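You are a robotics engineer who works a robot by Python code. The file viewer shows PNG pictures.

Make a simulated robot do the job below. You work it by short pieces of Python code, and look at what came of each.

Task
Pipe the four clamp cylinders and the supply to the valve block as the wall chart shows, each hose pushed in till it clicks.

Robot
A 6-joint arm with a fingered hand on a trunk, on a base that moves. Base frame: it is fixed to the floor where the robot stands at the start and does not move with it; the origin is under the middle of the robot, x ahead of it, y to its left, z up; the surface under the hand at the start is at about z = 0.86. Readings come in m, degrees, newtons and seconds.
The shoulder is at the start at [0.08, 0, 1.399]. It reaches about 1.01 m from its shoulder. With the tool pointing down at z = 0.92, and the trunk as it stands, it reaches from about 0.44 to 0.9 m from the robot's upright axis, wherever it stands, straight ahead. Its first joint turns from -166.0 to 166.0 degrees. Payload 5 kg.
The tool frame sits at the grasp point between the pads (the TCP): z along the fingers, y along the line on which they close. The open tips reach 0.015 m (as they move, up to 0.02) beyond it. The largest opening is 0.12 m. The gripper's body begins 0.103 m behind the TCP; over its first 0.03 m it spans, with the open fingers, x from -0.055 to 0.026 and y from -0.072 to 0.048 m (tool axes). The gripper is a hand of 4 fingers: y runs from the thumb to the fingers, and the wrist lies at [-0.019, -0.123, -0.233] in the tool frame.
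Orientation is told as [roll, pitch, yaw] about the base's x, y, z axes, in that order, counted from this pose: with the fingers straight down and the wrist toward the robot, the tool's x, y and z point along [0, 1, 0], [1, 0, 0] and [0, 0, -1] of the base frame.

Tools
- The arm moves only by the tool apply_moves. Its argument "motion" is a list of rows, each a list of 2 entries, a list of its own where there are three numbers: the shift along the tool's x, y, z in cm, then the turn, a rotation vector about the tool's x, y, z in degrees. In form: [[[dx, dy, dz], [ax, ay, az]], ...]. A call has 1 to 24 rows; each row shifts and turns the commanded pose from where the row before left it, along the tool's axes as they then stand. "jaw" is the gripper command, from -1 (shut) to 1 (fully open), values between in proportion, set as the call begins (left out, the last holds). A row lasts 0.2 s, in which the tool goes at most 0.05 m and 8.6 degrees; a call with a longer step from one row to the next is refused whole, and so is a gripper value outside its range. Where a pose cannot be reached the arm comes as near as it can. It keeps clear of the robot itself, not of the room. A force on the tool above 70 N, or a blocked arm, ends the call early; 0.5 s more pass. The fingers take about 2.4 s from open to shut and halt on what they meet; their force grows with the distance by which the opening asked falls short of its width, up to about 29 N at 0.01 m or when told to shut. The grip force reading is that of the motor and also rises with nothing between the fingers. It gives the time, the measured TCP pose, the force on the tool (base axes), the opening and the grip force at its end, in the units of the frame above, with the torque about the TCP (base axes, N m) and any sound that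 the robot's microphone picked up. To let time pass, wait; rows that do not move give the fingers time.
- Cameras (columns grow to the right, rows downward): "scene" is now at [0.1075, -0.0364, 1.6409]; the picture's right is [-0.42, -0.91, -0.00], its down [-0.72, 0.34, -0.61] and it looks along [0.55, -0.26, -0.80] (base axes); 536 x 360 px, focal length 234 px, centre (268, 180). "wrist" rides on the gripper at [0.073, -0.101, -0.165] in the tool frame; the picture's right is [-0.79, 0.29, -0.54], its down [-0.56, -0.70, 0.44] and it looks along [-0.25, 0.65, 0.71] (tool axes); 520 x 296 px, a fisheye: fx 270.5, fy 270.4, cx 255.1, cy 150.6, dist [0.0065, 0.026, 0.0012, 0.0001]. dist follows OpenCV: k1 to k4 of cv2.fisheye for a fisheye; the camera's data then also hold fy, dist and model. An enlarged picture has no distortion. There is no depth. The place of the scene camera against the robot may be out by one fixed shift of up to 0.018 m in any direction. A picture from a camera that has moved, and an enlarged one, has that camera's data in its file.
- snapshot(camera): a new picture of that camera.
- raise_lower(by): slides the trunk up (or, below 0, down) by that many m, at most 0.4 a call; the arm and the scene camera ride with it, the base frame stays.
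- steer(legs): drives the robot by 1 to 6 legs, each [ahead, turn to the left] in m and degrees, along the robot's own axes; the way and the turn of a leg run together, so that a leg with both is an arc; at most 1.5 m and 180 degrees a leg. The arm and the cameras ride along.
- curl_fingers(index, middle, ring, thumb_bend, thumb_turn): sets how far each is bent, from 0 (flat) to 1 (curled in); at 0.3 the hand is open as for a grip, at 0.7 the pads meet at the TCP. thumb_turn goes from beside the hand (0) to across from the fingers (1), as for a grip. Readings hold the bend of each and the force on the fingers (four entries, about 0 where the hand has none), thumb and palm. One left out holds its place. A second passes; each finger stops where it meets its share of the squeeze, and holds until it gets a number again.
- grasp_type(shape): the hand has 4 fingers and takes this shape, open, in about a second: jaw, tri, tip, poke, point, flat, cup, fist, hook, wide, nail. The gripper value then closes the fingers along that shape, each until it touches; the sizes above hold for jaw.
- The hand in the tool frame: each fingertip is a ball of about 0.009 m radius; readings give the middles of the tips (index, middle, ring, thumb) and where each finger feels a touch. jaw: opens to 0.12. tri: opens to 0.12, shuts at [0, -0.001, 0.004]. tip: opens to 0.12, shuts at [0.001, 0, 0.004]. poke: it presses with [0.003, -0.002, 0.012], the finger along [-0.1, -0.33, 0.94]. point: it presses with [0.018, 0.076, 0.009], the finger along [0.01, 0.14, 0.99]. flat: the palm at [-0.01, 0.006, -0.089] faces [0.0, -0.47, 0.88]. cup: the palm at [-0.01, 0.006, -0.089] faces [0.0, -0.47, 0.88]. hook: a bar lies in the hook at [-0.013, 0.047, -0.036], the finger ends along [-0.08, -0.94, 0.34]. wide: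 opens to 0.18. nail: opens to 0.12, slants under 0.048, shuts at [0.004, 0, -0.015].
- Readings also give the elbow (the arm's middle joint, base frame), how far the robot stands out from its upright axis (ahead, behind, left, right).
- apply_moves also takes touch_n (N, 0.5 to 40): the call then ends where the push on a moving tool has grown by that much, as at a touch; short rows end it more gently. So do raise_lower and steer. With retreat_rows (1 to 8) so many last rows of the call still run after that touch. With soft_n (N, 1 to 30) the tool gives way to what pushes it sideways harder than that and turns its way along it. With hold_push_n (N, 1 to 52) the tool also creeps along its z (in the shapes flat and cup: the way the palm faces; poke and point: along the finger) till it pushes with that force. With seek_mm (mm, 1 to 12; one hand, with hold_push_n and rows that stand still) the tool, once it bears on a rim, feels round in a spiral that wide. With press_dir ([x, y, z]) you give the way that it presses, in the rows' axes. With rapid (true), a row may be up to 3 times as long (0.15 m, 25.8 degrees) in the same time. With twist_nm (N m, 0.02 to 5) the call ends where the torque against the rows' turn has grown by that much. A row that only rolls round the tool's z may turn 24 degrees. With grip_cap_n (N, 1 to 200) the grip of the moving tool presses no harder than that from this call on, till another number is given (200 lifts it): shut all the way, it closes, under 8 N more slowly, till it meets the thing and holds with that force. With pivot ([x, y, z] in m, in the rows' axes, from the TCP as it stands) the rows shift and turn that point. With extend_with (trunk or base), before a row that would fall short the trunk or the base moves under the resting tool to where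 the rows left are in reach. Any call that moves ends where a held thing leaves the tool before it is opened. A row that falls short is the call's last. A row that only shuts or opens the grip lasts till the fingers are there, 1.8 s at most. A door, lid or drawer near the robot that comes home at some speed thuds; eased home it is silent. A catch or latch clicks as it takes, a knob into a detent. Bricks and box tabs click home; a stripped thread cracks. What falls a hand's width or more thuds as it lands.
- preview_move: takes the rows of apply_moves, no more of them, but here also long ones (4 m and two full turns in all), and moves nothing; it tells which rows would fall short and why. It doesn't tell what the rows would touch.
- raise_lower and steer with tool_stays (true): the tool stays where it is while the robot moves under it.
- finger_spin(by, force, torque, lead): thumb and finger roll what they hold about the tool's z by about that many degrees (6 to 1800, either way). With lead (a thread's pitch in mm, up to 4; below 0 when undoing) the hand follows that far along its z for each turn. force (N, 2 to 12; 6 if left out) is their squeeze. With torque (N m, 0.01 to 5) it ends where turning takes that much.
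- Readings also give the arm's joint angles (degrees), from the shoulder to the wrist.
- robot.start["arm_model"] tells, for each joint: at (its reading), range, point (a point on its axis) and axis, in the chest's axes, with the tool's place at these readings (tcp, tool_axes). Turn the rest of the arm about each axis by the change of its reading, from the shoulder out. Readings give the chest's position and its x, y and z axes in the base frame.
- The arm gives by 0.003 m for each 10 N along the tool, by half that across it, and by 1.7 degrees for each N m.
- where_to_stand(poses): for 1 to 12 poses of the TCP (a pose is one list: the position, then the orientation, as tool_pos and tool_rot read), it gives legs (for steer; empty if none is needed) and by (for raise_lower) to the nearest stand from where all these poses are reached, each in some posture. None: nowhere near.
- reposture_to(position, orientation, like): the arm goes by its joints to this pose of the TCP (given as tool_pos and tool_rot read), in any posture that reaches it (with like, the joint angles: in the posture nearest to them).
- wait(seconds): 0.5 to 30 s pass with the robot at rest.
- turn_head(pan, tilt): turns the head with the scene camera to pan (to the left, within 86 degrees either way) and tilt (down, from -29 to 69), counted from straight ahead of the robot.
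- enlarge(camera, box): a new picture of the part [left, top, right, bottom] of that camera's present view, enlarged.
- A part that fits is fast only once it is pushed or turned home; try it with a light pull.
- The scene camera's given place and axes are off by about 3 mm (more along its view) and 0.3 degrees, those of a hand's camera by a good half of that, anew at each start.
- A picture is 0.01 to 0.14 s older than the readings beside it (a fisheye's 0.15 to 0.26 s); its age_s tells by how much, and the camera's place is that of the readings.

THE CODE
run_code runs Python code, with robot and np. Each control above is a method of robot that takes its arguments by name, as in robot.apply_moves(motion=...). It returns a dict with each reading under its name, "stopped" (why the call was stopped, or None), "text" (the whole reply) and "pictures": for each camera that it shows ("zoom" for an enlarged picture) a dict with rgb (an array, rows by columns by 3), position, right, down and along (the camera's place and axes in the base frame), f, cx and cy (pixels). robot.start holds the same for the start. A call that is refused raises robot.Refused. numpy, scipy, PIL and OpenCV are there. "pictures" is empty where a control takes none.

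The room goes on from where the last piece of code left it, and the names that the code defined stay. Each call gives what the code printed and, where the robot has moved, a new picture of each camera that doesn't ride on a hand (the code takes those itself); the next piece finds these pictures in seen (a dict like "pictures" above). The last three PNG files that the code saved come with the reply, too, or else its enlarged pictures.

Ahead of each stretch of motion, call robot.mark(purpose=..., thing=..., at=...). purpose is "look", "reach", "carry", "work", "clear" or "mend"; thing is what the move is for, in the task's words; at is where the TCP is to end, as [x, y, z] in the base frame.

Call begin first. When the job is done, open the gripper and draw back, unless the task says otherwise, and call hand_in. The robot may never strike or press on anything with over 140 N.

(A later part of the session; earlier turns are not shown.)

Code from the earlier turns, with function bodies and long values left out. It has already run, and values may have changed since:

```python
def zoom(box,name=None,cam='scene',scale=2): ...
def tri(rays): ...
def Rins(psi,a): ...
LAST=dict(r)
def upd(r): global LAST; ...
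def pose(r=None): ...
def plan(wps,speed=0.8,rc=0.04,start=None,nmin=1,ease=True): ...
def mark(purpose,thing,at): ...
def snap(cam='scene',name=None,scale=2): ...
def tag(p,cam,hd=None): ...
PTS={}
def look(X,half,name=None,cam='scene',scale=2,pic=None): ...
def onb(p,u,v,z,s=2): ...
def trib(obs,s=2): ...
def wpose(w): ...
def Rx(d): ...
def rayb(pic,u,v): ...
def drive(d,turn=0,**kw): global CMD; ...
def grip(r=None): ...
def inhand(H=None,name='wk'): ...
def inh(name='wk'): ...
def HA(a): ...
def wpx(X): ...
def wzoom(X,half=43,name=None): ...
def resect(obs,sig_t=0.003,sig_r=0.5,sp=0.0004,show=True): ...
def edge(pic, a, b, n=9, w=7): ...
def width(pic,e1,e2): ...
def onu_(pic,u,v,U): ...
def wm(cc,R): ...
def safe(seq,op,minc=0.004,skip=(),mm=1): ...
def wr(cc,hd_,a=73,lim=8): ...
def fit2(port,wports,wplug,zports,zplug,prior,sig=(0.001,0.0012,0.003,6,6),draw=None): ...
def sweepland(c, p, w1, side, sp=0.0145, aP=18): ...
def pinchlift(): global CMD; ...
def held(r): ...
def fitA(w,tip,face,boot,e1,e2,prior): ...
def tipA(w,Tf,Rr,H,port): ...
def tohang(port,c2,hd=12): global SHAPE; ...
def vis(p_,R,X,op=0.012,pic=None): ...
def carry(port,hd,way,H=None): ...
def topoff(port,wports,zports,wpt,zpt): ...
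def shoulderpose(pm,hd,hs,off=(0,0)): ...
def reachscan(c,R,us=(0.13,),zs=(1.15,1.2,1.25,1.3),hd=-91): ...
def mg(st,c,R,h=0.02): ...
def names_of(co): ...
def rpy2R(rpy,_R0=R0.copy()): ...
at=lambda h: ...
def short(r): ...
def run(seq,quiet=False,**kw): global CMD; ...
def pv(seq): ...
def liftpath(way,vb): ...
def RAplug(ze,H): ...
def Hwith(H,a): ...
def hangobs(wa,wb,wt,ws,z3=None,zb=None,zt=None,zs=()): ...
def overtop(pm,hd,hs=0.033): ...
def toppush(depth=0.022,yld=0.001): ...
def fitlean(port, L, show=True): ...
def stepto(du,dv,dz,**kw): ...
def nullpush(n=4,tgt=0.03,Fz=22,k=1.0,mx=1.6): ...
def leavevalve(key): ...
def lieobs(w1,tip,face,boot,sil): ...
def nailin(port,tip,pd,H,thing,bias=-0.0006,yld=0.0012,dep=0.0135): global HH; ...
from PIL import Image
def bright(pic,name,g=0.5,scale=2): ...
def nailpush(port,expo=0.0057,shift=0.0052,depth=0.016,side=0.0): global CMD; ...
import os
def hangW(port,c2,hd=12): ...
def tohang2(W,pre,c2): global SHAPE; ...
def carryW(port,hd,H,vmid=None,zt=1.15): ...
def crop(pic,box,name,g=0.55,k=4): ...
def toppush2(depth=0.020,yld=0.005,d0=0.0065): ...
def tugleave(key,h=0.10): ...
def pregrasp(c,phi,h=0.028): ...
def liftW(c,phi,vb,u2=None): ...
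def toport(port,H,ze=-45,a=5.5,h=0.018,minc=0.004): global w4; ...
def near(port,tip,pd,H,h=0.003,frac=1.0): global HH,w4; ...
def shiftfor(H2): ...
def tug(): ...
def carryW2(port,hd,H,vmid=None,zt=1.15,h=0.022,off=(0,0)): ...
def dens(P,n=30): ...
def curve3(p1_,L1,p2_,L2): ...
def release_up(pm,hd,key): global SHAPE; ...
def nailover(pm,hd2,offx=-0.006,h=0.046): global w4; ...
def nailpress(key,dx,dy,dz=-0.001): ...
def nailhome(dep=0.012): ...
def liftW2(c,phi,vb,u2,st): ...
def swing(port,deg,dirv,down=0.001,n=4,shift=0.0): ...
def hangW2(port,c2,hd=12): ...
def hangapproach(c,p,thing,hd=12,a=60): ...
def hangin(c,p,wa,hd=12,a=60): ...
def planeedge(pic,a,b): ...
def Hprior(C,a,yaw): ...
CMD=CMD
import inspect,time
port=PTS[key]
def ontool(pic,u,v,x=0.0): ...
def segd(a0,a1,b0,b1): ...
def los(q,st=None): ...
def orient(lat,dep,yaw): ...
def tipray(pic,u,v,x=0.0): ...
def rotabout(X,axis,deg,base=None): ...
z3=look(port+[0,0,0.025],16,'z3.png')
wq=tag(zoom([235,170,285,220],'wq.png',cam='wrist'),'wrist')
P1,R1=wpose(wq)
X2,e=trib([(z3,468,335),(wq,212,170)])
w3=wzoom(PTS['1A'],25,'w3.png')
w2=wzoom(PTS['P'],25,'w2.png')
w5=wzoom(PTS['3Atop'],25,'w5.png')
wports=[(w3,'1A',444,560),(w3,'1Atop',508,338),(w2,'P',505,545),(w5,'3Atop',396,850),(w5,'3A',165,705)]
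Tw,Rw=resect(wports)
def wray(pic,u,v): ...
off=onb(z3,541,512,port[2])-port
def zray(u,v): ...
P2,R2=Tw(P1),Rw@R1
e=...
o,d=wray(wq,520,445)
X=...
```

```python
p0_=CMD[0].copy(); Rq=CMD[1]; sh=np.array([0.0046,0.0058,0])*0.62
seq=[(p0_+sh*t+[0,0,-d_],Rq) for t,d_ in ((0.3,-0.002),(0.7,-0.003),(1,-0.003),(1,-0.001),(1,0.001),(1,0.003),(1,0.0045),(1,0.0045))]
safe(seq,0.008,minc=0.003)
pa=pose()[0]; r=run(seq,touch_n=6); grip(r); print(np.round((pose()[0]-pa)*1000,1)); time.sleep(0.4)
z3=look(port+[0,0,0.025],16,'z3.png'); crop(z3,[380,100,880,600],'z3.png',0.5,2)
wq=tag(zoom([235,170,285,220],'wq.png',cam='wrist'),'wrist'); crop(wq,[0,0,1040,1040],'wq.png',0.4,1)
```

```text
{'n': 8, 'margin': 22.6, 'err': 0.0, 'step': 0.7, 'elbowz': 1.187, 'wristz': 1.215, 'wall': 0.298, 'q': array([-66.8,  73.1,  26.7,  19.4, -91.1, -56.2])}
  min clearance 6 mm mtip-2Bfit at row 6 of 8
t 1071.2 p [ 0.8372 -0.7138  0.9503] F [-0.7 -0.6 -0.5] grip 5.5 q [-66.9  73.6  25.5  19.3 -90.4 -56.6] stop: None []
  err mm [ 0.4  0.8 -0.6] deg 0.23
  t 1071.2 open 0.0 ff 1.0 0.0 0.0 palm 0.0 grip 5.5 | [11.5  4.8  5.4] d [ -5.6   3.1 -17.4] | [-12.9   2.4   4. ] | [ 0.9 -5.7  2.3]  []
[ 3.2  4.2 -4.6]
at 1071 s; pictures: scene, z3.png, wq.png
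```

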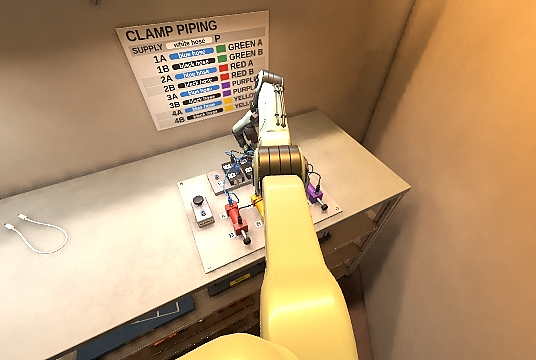

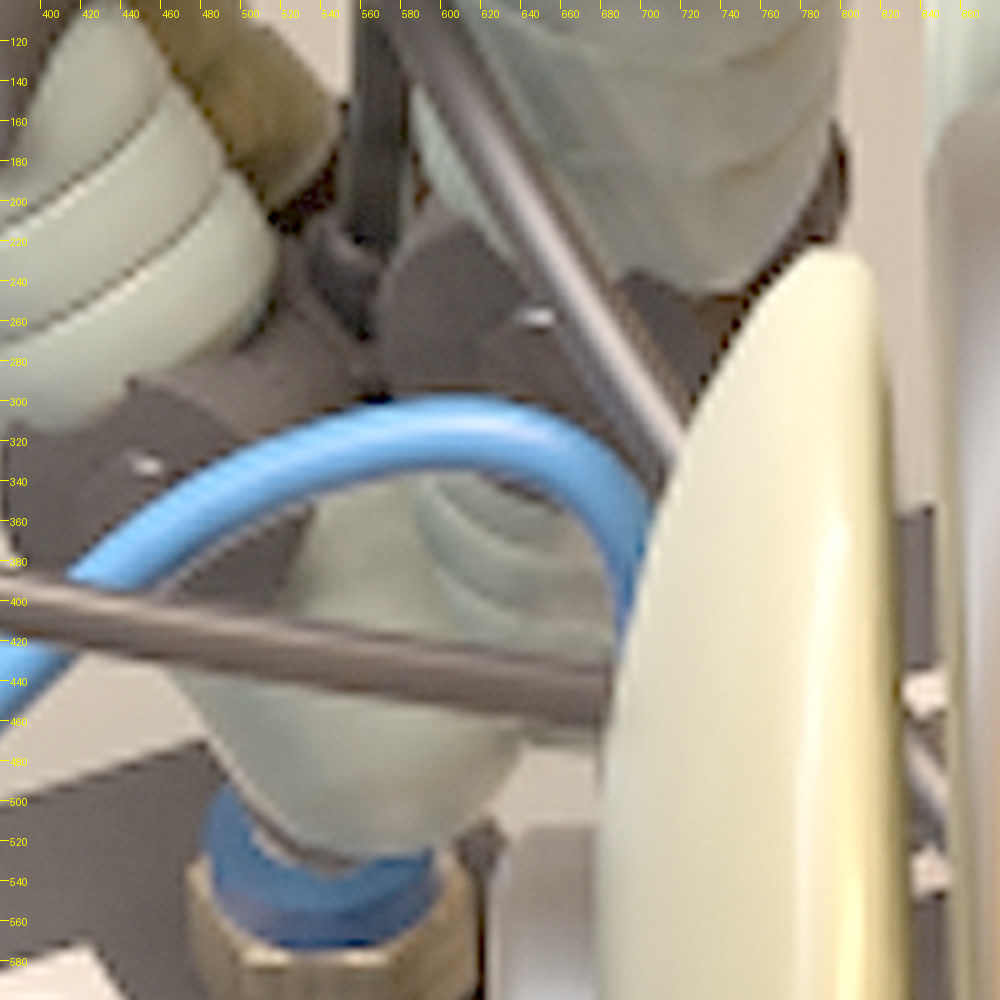

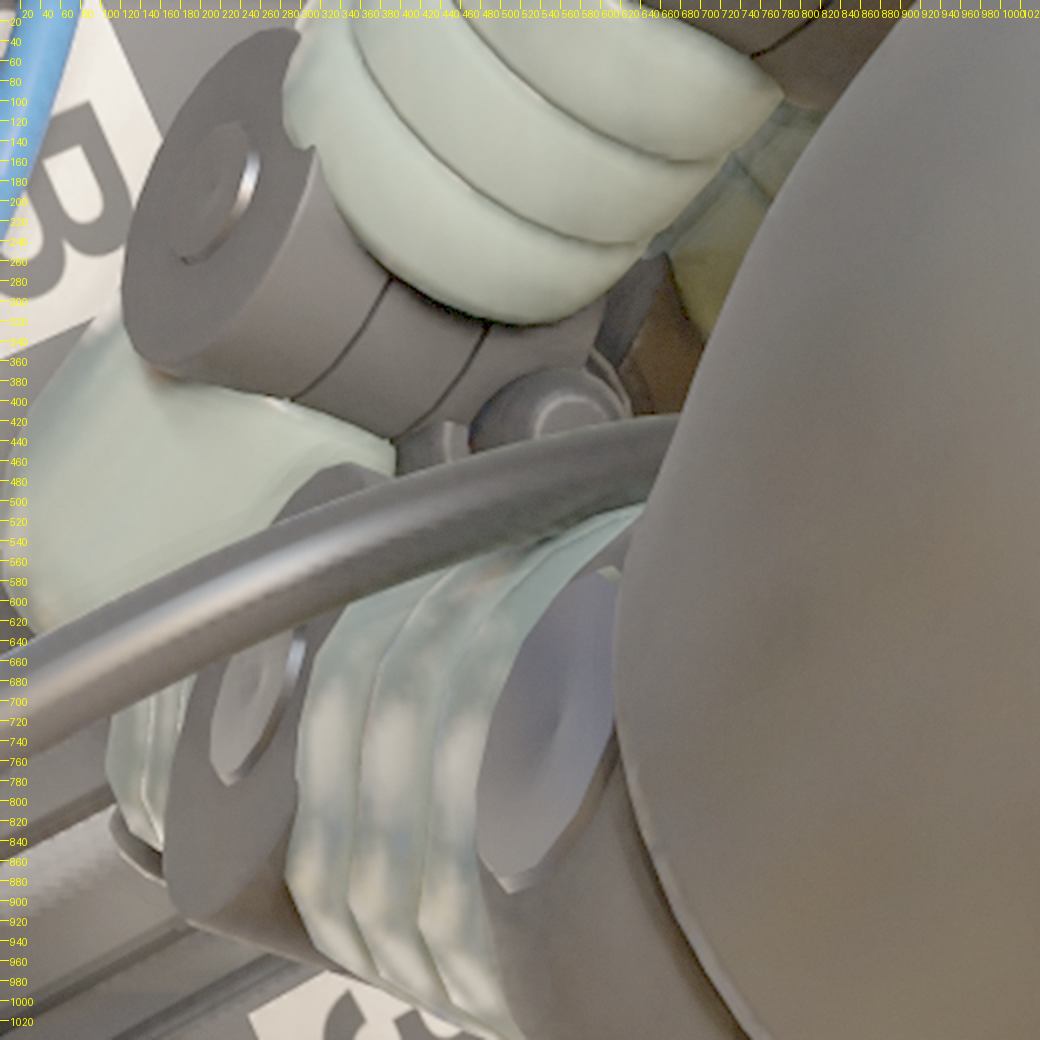

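```python
w4=tag(snap('wrist'),'wrist'); P1,R1=wpose(wq); P2,R2=Tw(P1),Rw@R1
print('port in tool',np.round(R2.T@(port-P2)*1000,1))
X,e=tri([zray(567,216),wray(wq,578,432)]); print(np.round((X-port)*1000,1),'tool',np.round(R2.T@(X-P2)*1000,1),np.round(e,4))
for rr in (zray(567,216),wray(wq,578,432)):
  o,d=rr
  for h in (0.042,0.044,0.0465): X=o+d*(port[2]+h-o[2])/d[2]; print(h,np.round((X-port)*1000,1),np.round(R2.T@(X-P2)*1000,1))
w3=wzoom(PTS['1A'],25,'w3.png'); w2=wzoom(PTS['P'],25,'w2.png'); w5=wzoom(PTS['3Atop'],25,'w5.png')
def sheet(pics,name,sz=520):
    ims=[Image.fromarray((((p_['rgb']/255.)**0.7)*255).astype(np.uint8)).resize((sz,sz)) for p_ in pics]; im=Image.new('RGB',(sz*len(ims),sz))
    for i,m in enumerate(ims): im.paste(m,(sz*i,0))
    im.save(name)
os.remove('w3.png');os.remove('w2.png');os.remove('w5.png'); sheet([w3,w2,w5],'sh.png')
print(LAST['text'])
```

```text
port in tool [ 1.7 20.1 20.4]
[-3.6 -3.9 46.9] tool [  2.7   2.3 -23.3] [0.0007 0.0007]
0.042 [ 1.5 -6.6 42. ] [ -2.7   6.  -19.6]
0.044 [-0.8 -5.7 44. ] [ -0.6   4.2 -21. ]
0.0465 [-3.6 -4.6 46.5] [  2.1   1.9 -22.8]
0.042 [-0.7 -3.7 42. ] [  1.    6.  -19.4]
0.044 [-1.7 -3.6 44. ] [  1.8   4.7 -21. ]
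0.0465 [-3.  -3.4 46.5] [  2.8   3.1 -23.2]
time_s: 1071.2
tool_pos: [0.4956, -0.9822, 0.9503]
tool_rot: [3.1, 16.0, 13.2]
ft_force: [-0.9, -0.3, -0.5]
wrist_torque: [0.0, -0.01, -0.05]
opening: 0.0
gripper_force: 5.5
shape: tri
bend: [0.7, 0.71, 1.0, 0.7, 1.0]
finger forces: [1.0, 0.0, 0.1, 0.0, 0.0, 0.0]
fingertips: [[0.0115, 0.0048, 0.0054], [-0.0129, 0.0024, 0.004], [-0.033, -0.005, -0.0775], [0.0009, -0.0057, 0.0023]]
touch: [[0.0059, 0.0079, -0.012], -, -, -]
joint angles: [-66.9, 73.6, 0.0, 25.5, 19.3, -90.4, -56.6]
elbow: [0.2127, -0.7792, 1.1926]
joints allow a turn about the tool's z of: [120.0, 0.0]
trunk travel left (down, up): [-0.549, 0.291]
robot x, y, heading: [-0.0319, -0.4152, -113.3]
stands out: [0.431, 0.296, 0.799, 0.338]
chest position: [-0.0314, -0.4162, 1.2693]
chest axes: [[-0.3937, -0.9192, 0.0], [0.9192, -0.3937, -0.0002], [0.0002, -0.0001, 1.0]]
head pan, tilt: [64.0, 46.9]
at 1071 s; pictures: sh.png
```

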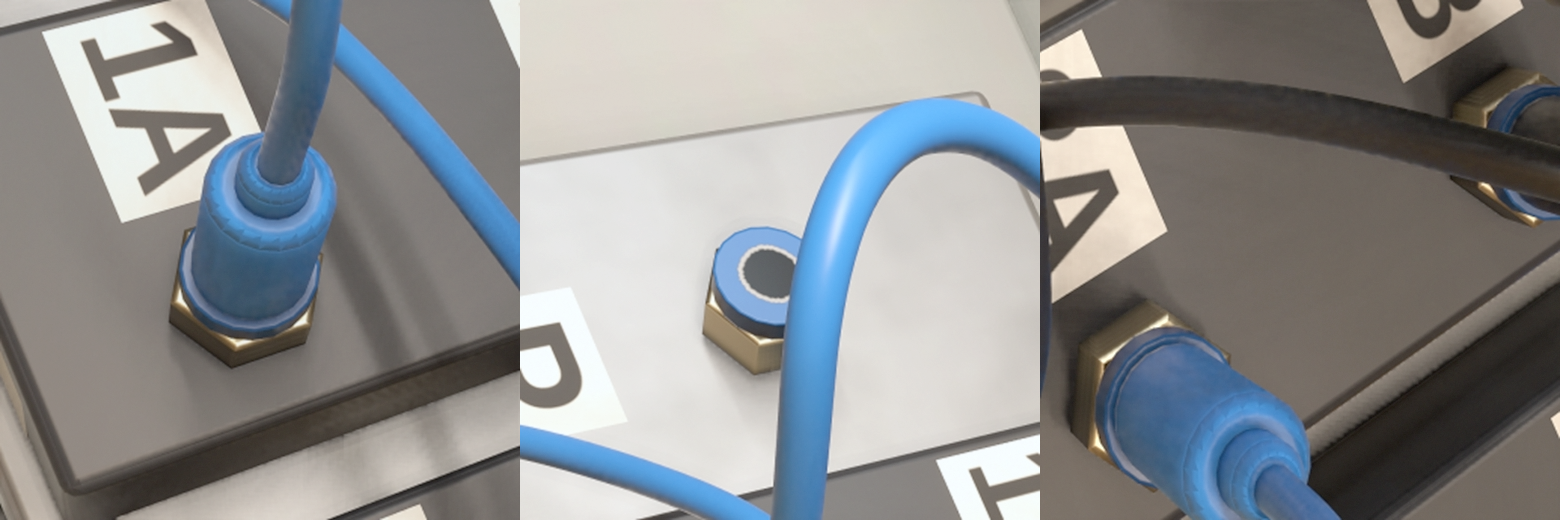

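```python
CMD=(CMD[0],CMD[1])
W=[(CMD[0]+[-0.002,-0.002,0.04],CMD[1]),wr([port[0]-0.04,port[1]-0.005,1.12],111,76),wr([0.65,-0.775,1.17],98,75)]
seq=plan(W,speed=0.7,rc=0.03); safe(seq,0.008,minc=0.003); pv(seq)
mark('mend','free end of the black hose',[0.46,-0.61,0.66])
r=run(seq); grip(r); time.sleep(0.3)
z5=look([0.70,-0.70,1.05],70,'z5.png'); wk=inhand(); crop(wk,[0,0,1040,1040],'wk.png',0.5,1)
```

```text
{'n': 13, 'margin': 5.2, 'err': 0.0, 'step': 10.6, 'elbowz': 1.104, 'wristz': 1.341, 'wall': 0.298, 'q': array([ -40.6,   48.6,  109.5,   55. , -107.2,   -5.4])}
  min clearance 16 mm mtip-2Bfit at row 0 of 13
every row is in reach
t 1074.3 p [ 0.6519 -0.776   1.1731] F [-0.6  0.5 -0.5] grip 8.6 q [ -40.8   48.9  108.6   54.8 -107.    -6. ] stop: None []
  err mm [ 2.4 -0.2 -1. ] deg 0.42
  t 1074.3 open 0.0 ff 0.7 0.0 0.1 palm 0.0 grip 8.6 | [11.8  2.5  4.2] d [ -4.5   5.7 -16.3] | [-12.4   2.1   3.8] | [ 1.  -3.9  2. ]  []
at 1074 s; pictures: scene, z5.png, wk.png
```

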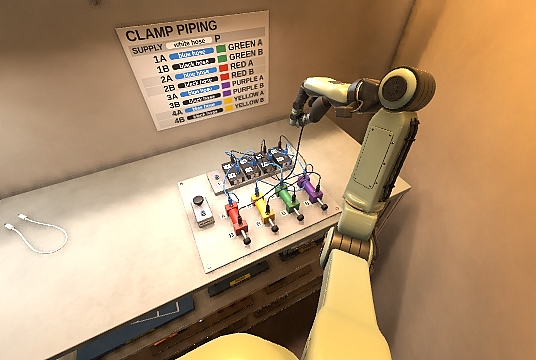

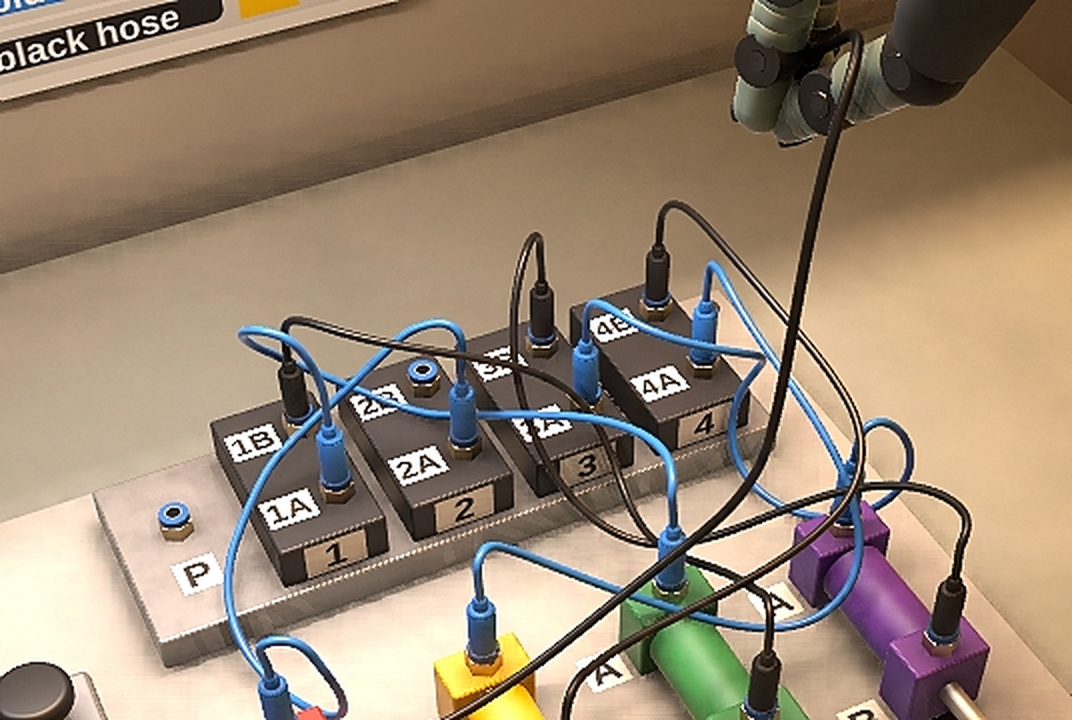

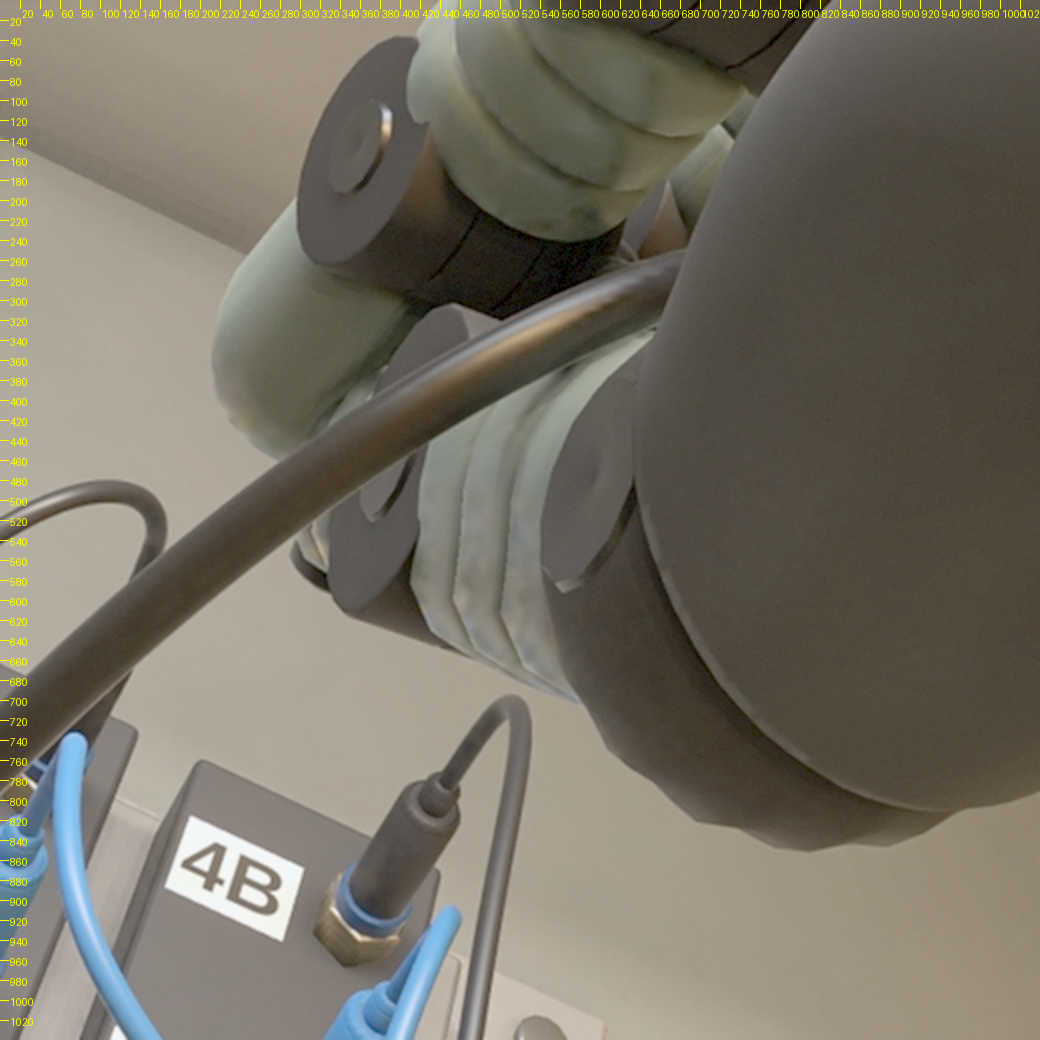

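```python
drive(-0.238); grip()
W=[wr([0.55,-0.60,1.16],80,74),wr([0.43,-0.64,1.05],46,72),wr([0.40,-0.64,0.81],20,64),wm([0.425,-0.62,0.70],Rins(12,62)),wm([0.472,-0.607,0.645],Rins(12,62))]
seq=plan(W,speed=0.75,rc=0.04); safe(seq,0.008,minc=0.006); pv(seq)
r=run(seq); grip(r); time.sleep(0.3)
z5=look([0.48,-0.61,0.70],40,'z5.png'); w4=tag(snap('wrist','w4.png'),'wrist')
```

```text
stance [  0.133  -0.162 -90.422   1.27 ] None t 1076.4
  t 1076.4 open 0.0 ff 1.5 0.0 0.1 palm 0.0 grip 8.2 | [11.3  0.9  4.2] d [ -4.7   5.3 -16.6] | [-12.    0.9   3.8] | [ 1.1 -3.9  3. ]  []
{'n': 21, 'margin': 7.3, 'err': 0.0, 'step': 7.8, 'elbowz': 1.267, 'wristz': 1.327, 'wall': 0.448, 'q': array([-35. ,  -6.9, 100.6,   8.7, -49.3,  29.2])}
  min clearance 34 mm mtip-rack at row 20 of 21
every row is in reach
t 1081.3 p [ 0.4681 -0.6058  0.6476] F [ 0.2 -0.4  0.1] grip 12.1 q [-34.8  -6.9 100.6   8.9 -49.3  28.9] stop: None []
  err mm [-2.5  2.7 -1. ] deg 0.10
  t 1081.3 open 0.0 ff 0.2 0.2 0.0 palm 0.0 grip 12.1 | [10.6  1.3  4. ] | [-12.    0.9   3.8] | [ 1.6 -3.8  1.3]  []
at 1081 s; pictures: scene, z5.png, w4.png
```

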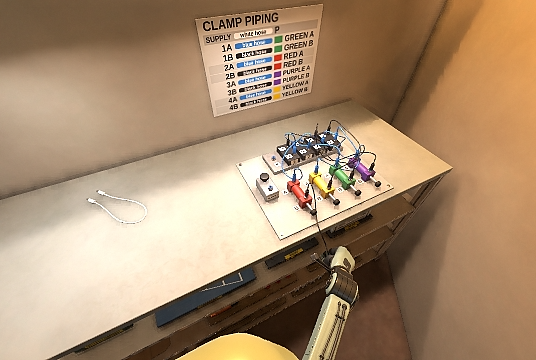

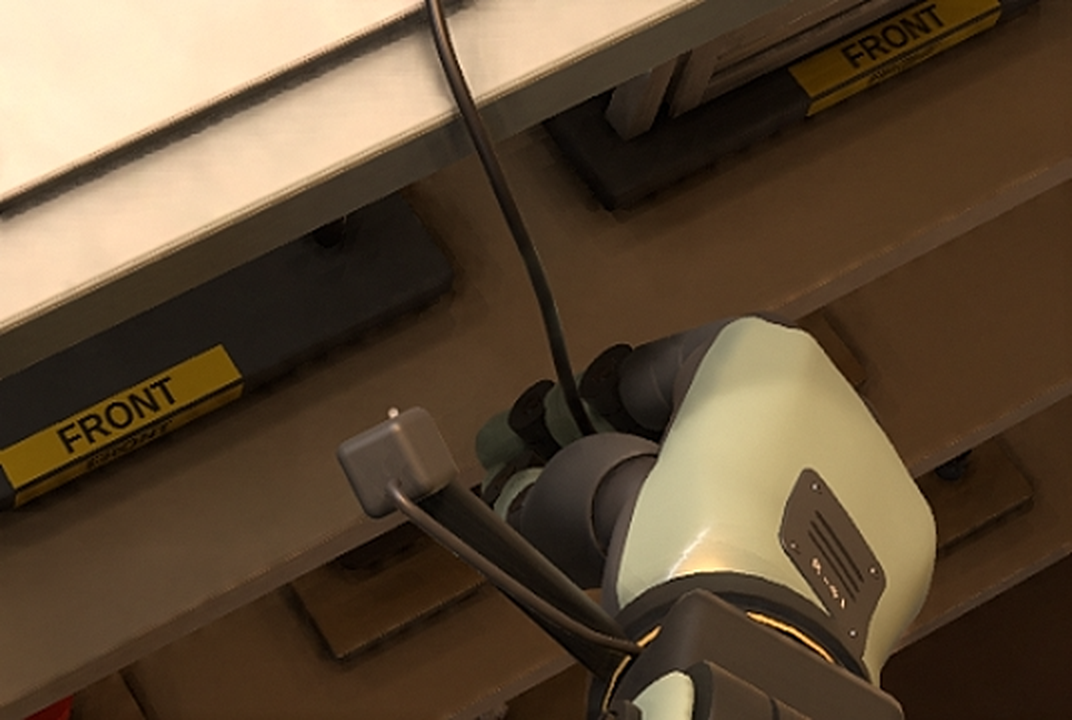

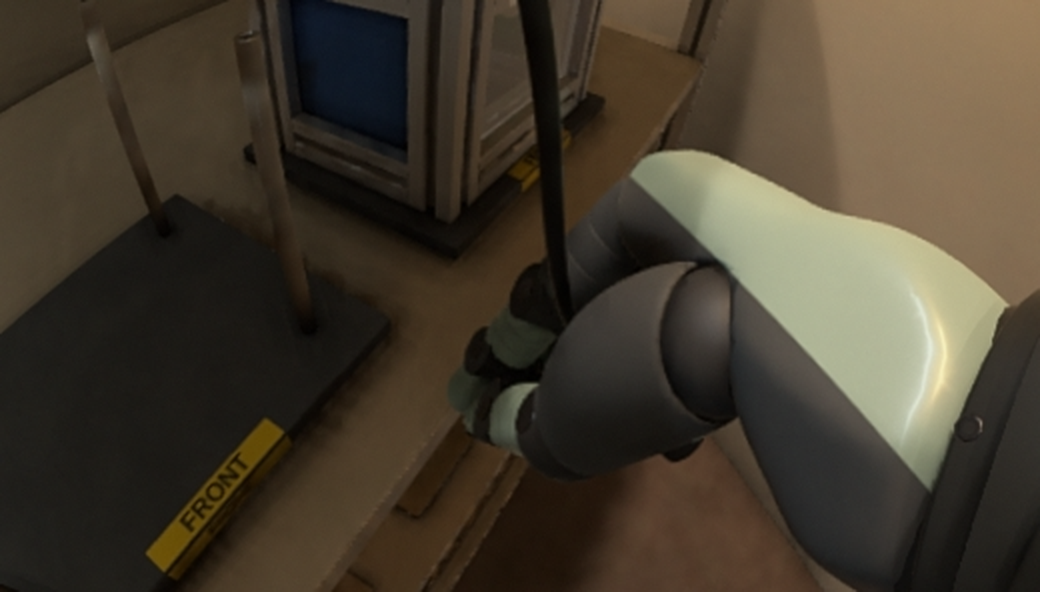

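```python
z3=look([0.468,-0.606,0.66],16,'z3.png'); crop(z3,[0,0,1072,720],'z3.png',0.5,1); wk=tag(zoom([205,120,325,240],'wk.png',cam='wrist'),'wrist'); crop(wk,[0,0,1040,1040],'wk.png',0.45,1)
```

```text
at 1081 s; pictures: z3.png, wk.png
```

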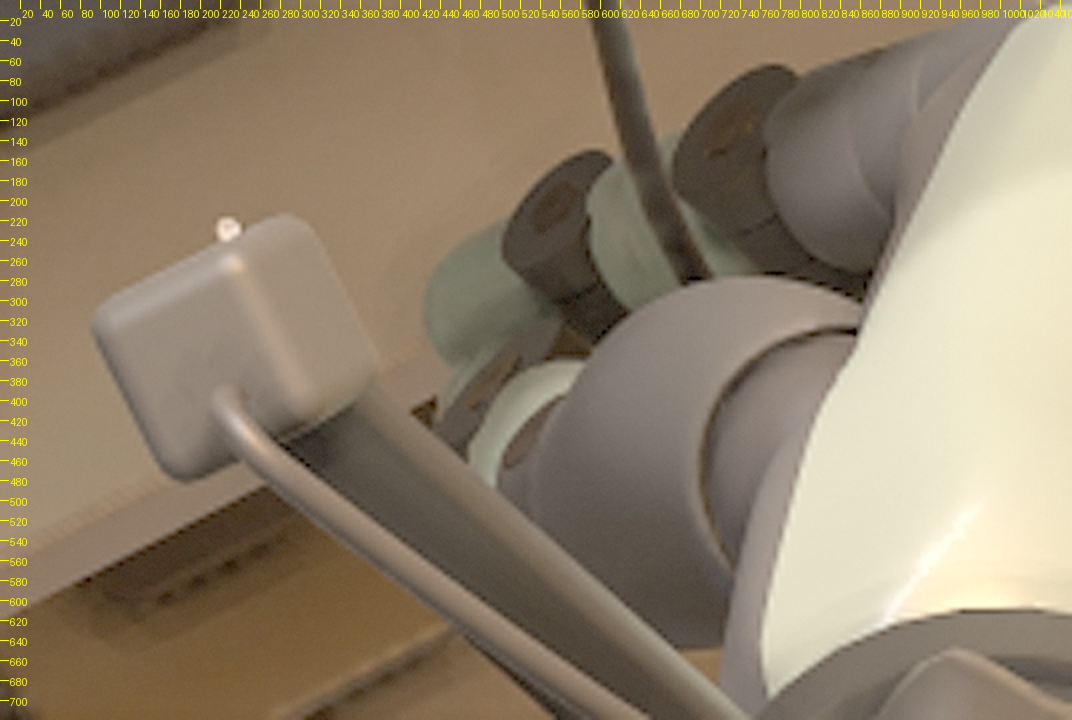

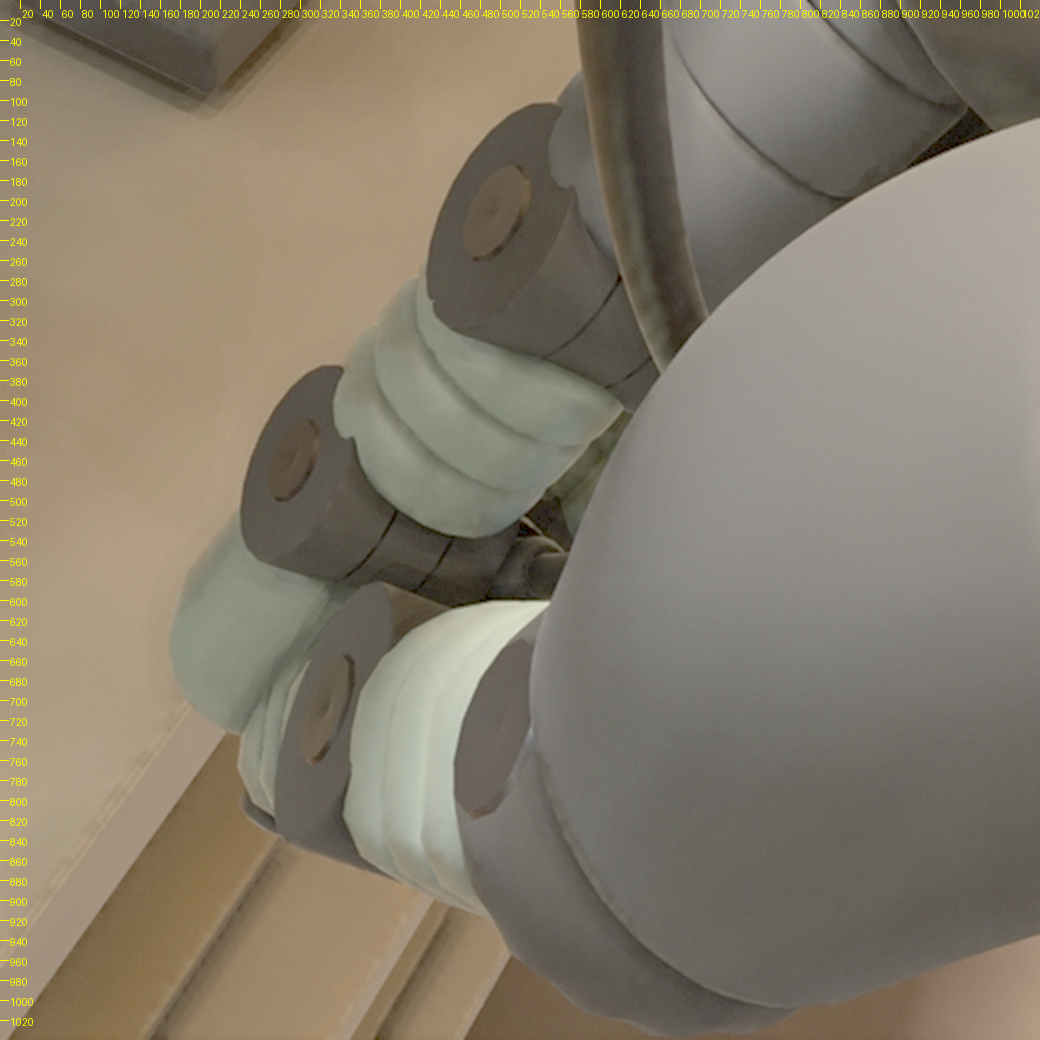

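```python
mark('mend','free end of the black hose',CMD[0])
r=upd(robot.curl_fingers(index=0.33,middle=0.66,thumb_bend=0.52)); grip(r); print(r['fingertips'],r['bend'])
time.sleep(1.5)
z3=look([0.475,-0.60,0.65],24,'z3.png'); crop(z3,[0,0,1072,720],'z3.png',0.5,1); wk=tag(zoom([175,120,335,280],'wk.png',cam='wrist'),'wrist'); crop(wk,[0,0,1040,1040],'wk.png',0.45,1)
```

```text
t 1082.6 open 31.6 ff 1.6 1.8 0.1 palm 0.0 grip 1.7 | [ 7.9 13.8  8.1] d [ -3.9   7.1 -19.3] | [ -3.4 -30.9   5.1]  []
[[0.0079, 0.0138, 0.0081], [-0.0142, 0.012, 0.0041], [-0.0331, -0.0067, -0.0739], [-0.0034, -0.0309, 0.0051]] [0.61, 0.68, 1.0, 0.66, 1.0]
at 1084 s; pictures: scene, z3.png, wk.png
```

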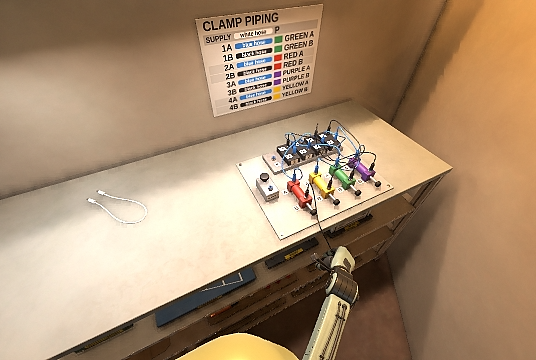

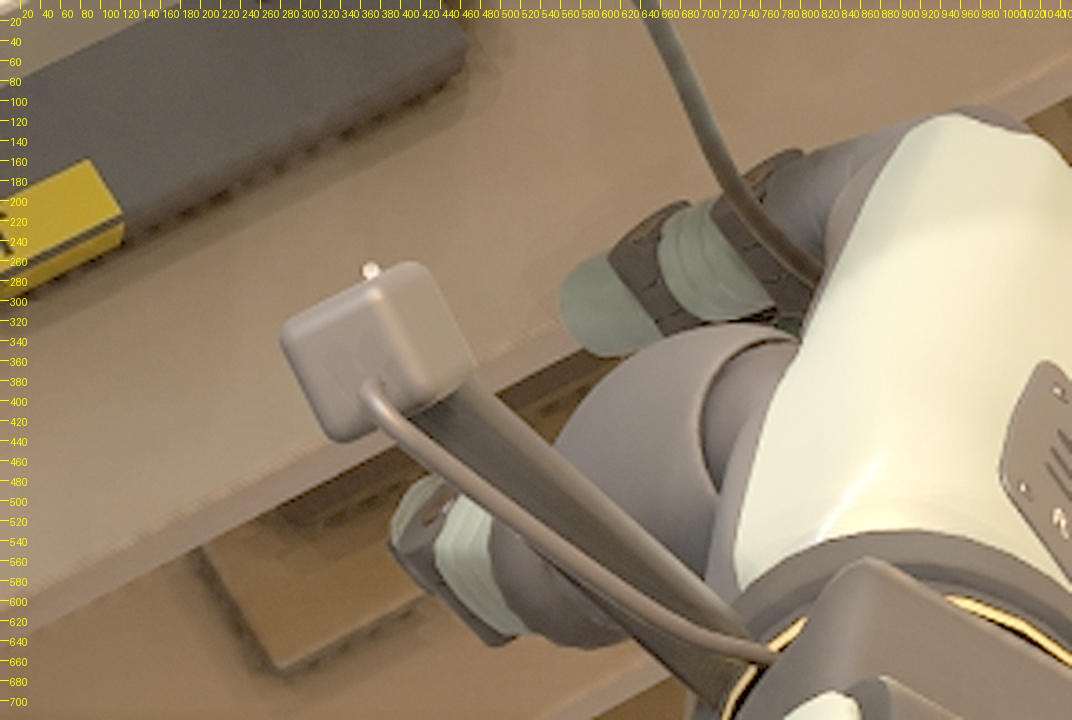

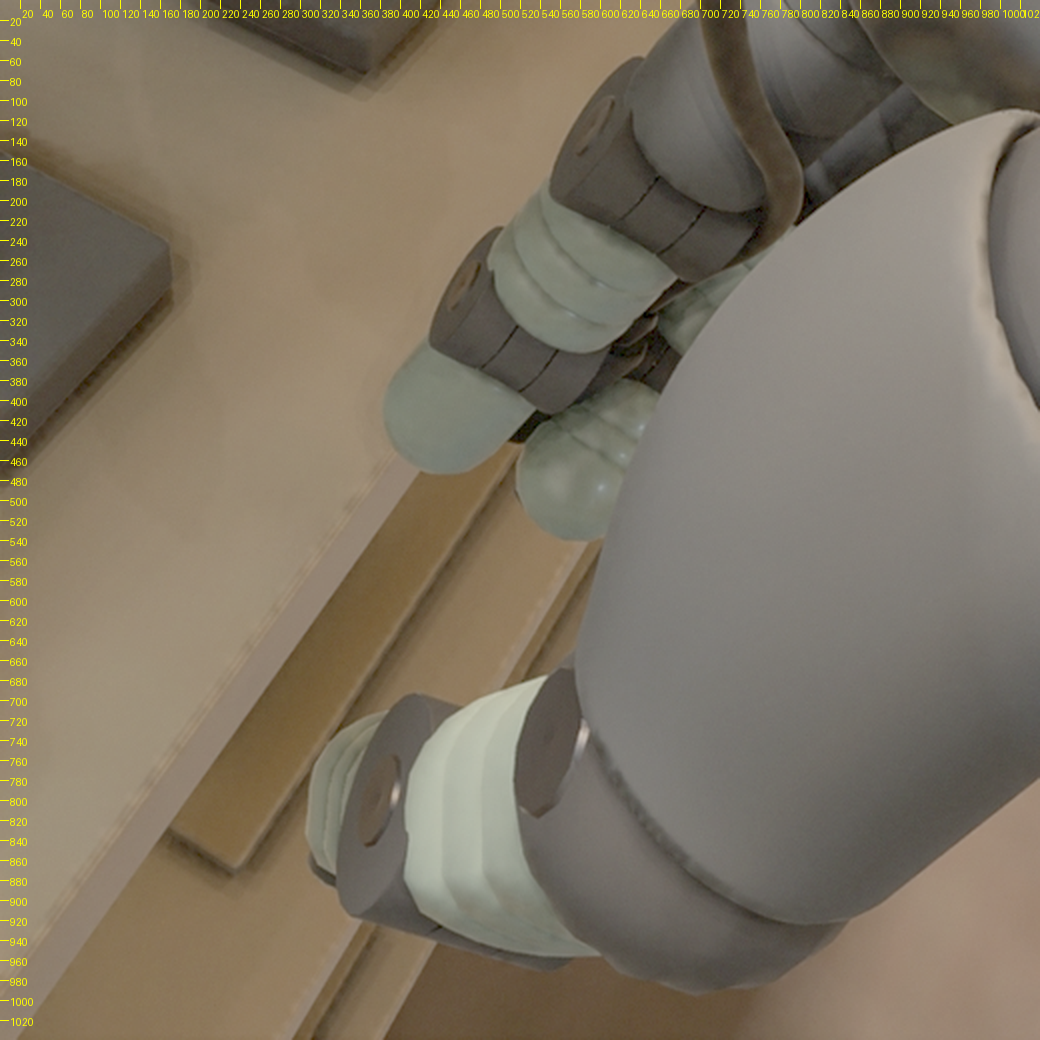

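```python
r=upd(robot.curl_fingers(index=0.30)); grip(r); print(r['fingertips'],r['bend'])
time.sleep(1.5)
z3=look([0.475,-0.60,0.65],24,'z3.png'); crop(z3,[0,0,1072,720],'z3.png',0.5,1); wk=tag(zoom([175,120,335,280],'wk.png',cam='wrist'),'wrist'); crop(wk,[0,0,1040,1040],'wk.png',0.45,1)
```

```text
t 1084.9 open 48.9 ff 12.4 11.7 0.1 palm 0.0 grip 11.9 | [ 7.  25.9  9.1] d [ -4.5   4.7 -13.5] | [ -4.6 -37.1   3.4]  []
[[0.007, 0.0259, 0.0091], [-0.0159, 0.0202, 0.0069], [-0.0331, -0.0067, -0.0739], [-0.0046, -0.0371, 0.0034]] [0.54, 0.61, 1.0, 0.55, 1.0]
at 1087 s; pictures: scene, z3.png, wk.png
```

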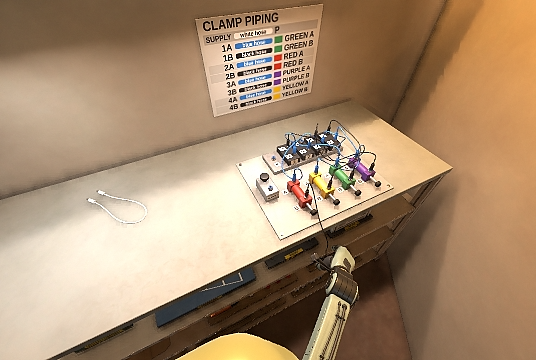

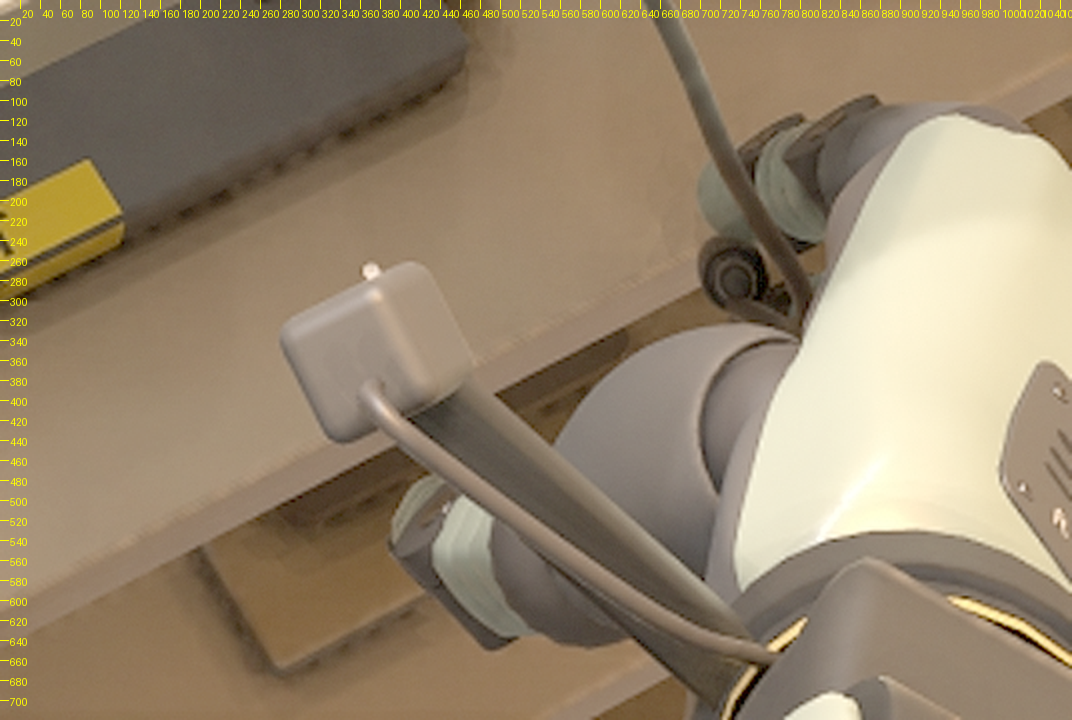

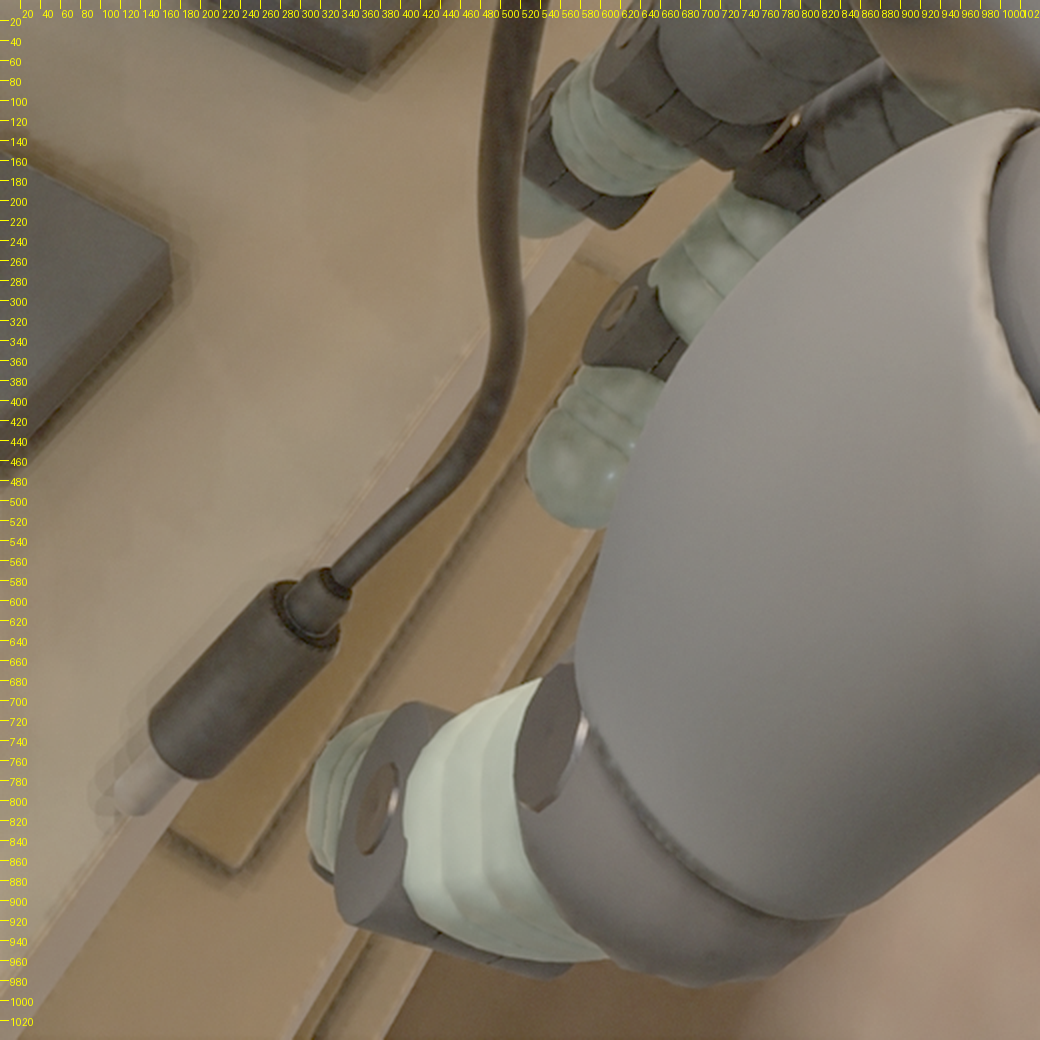

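```python
time.sleep(1.5)
wa=tag(zoom([170,190,260,280],'wa.png',cam='wrist'),'wrist'); crop(wa,[0,0,1040,1040],'wa.png',0.5,1)
z3=look([0.485,-0.595,0.635],20,'z3.png'); crop(z3,[0,0,1072,720],'z3.png',0.5,1)
```

```text
at 1089 s; pictures: wa.png, z3.png
```

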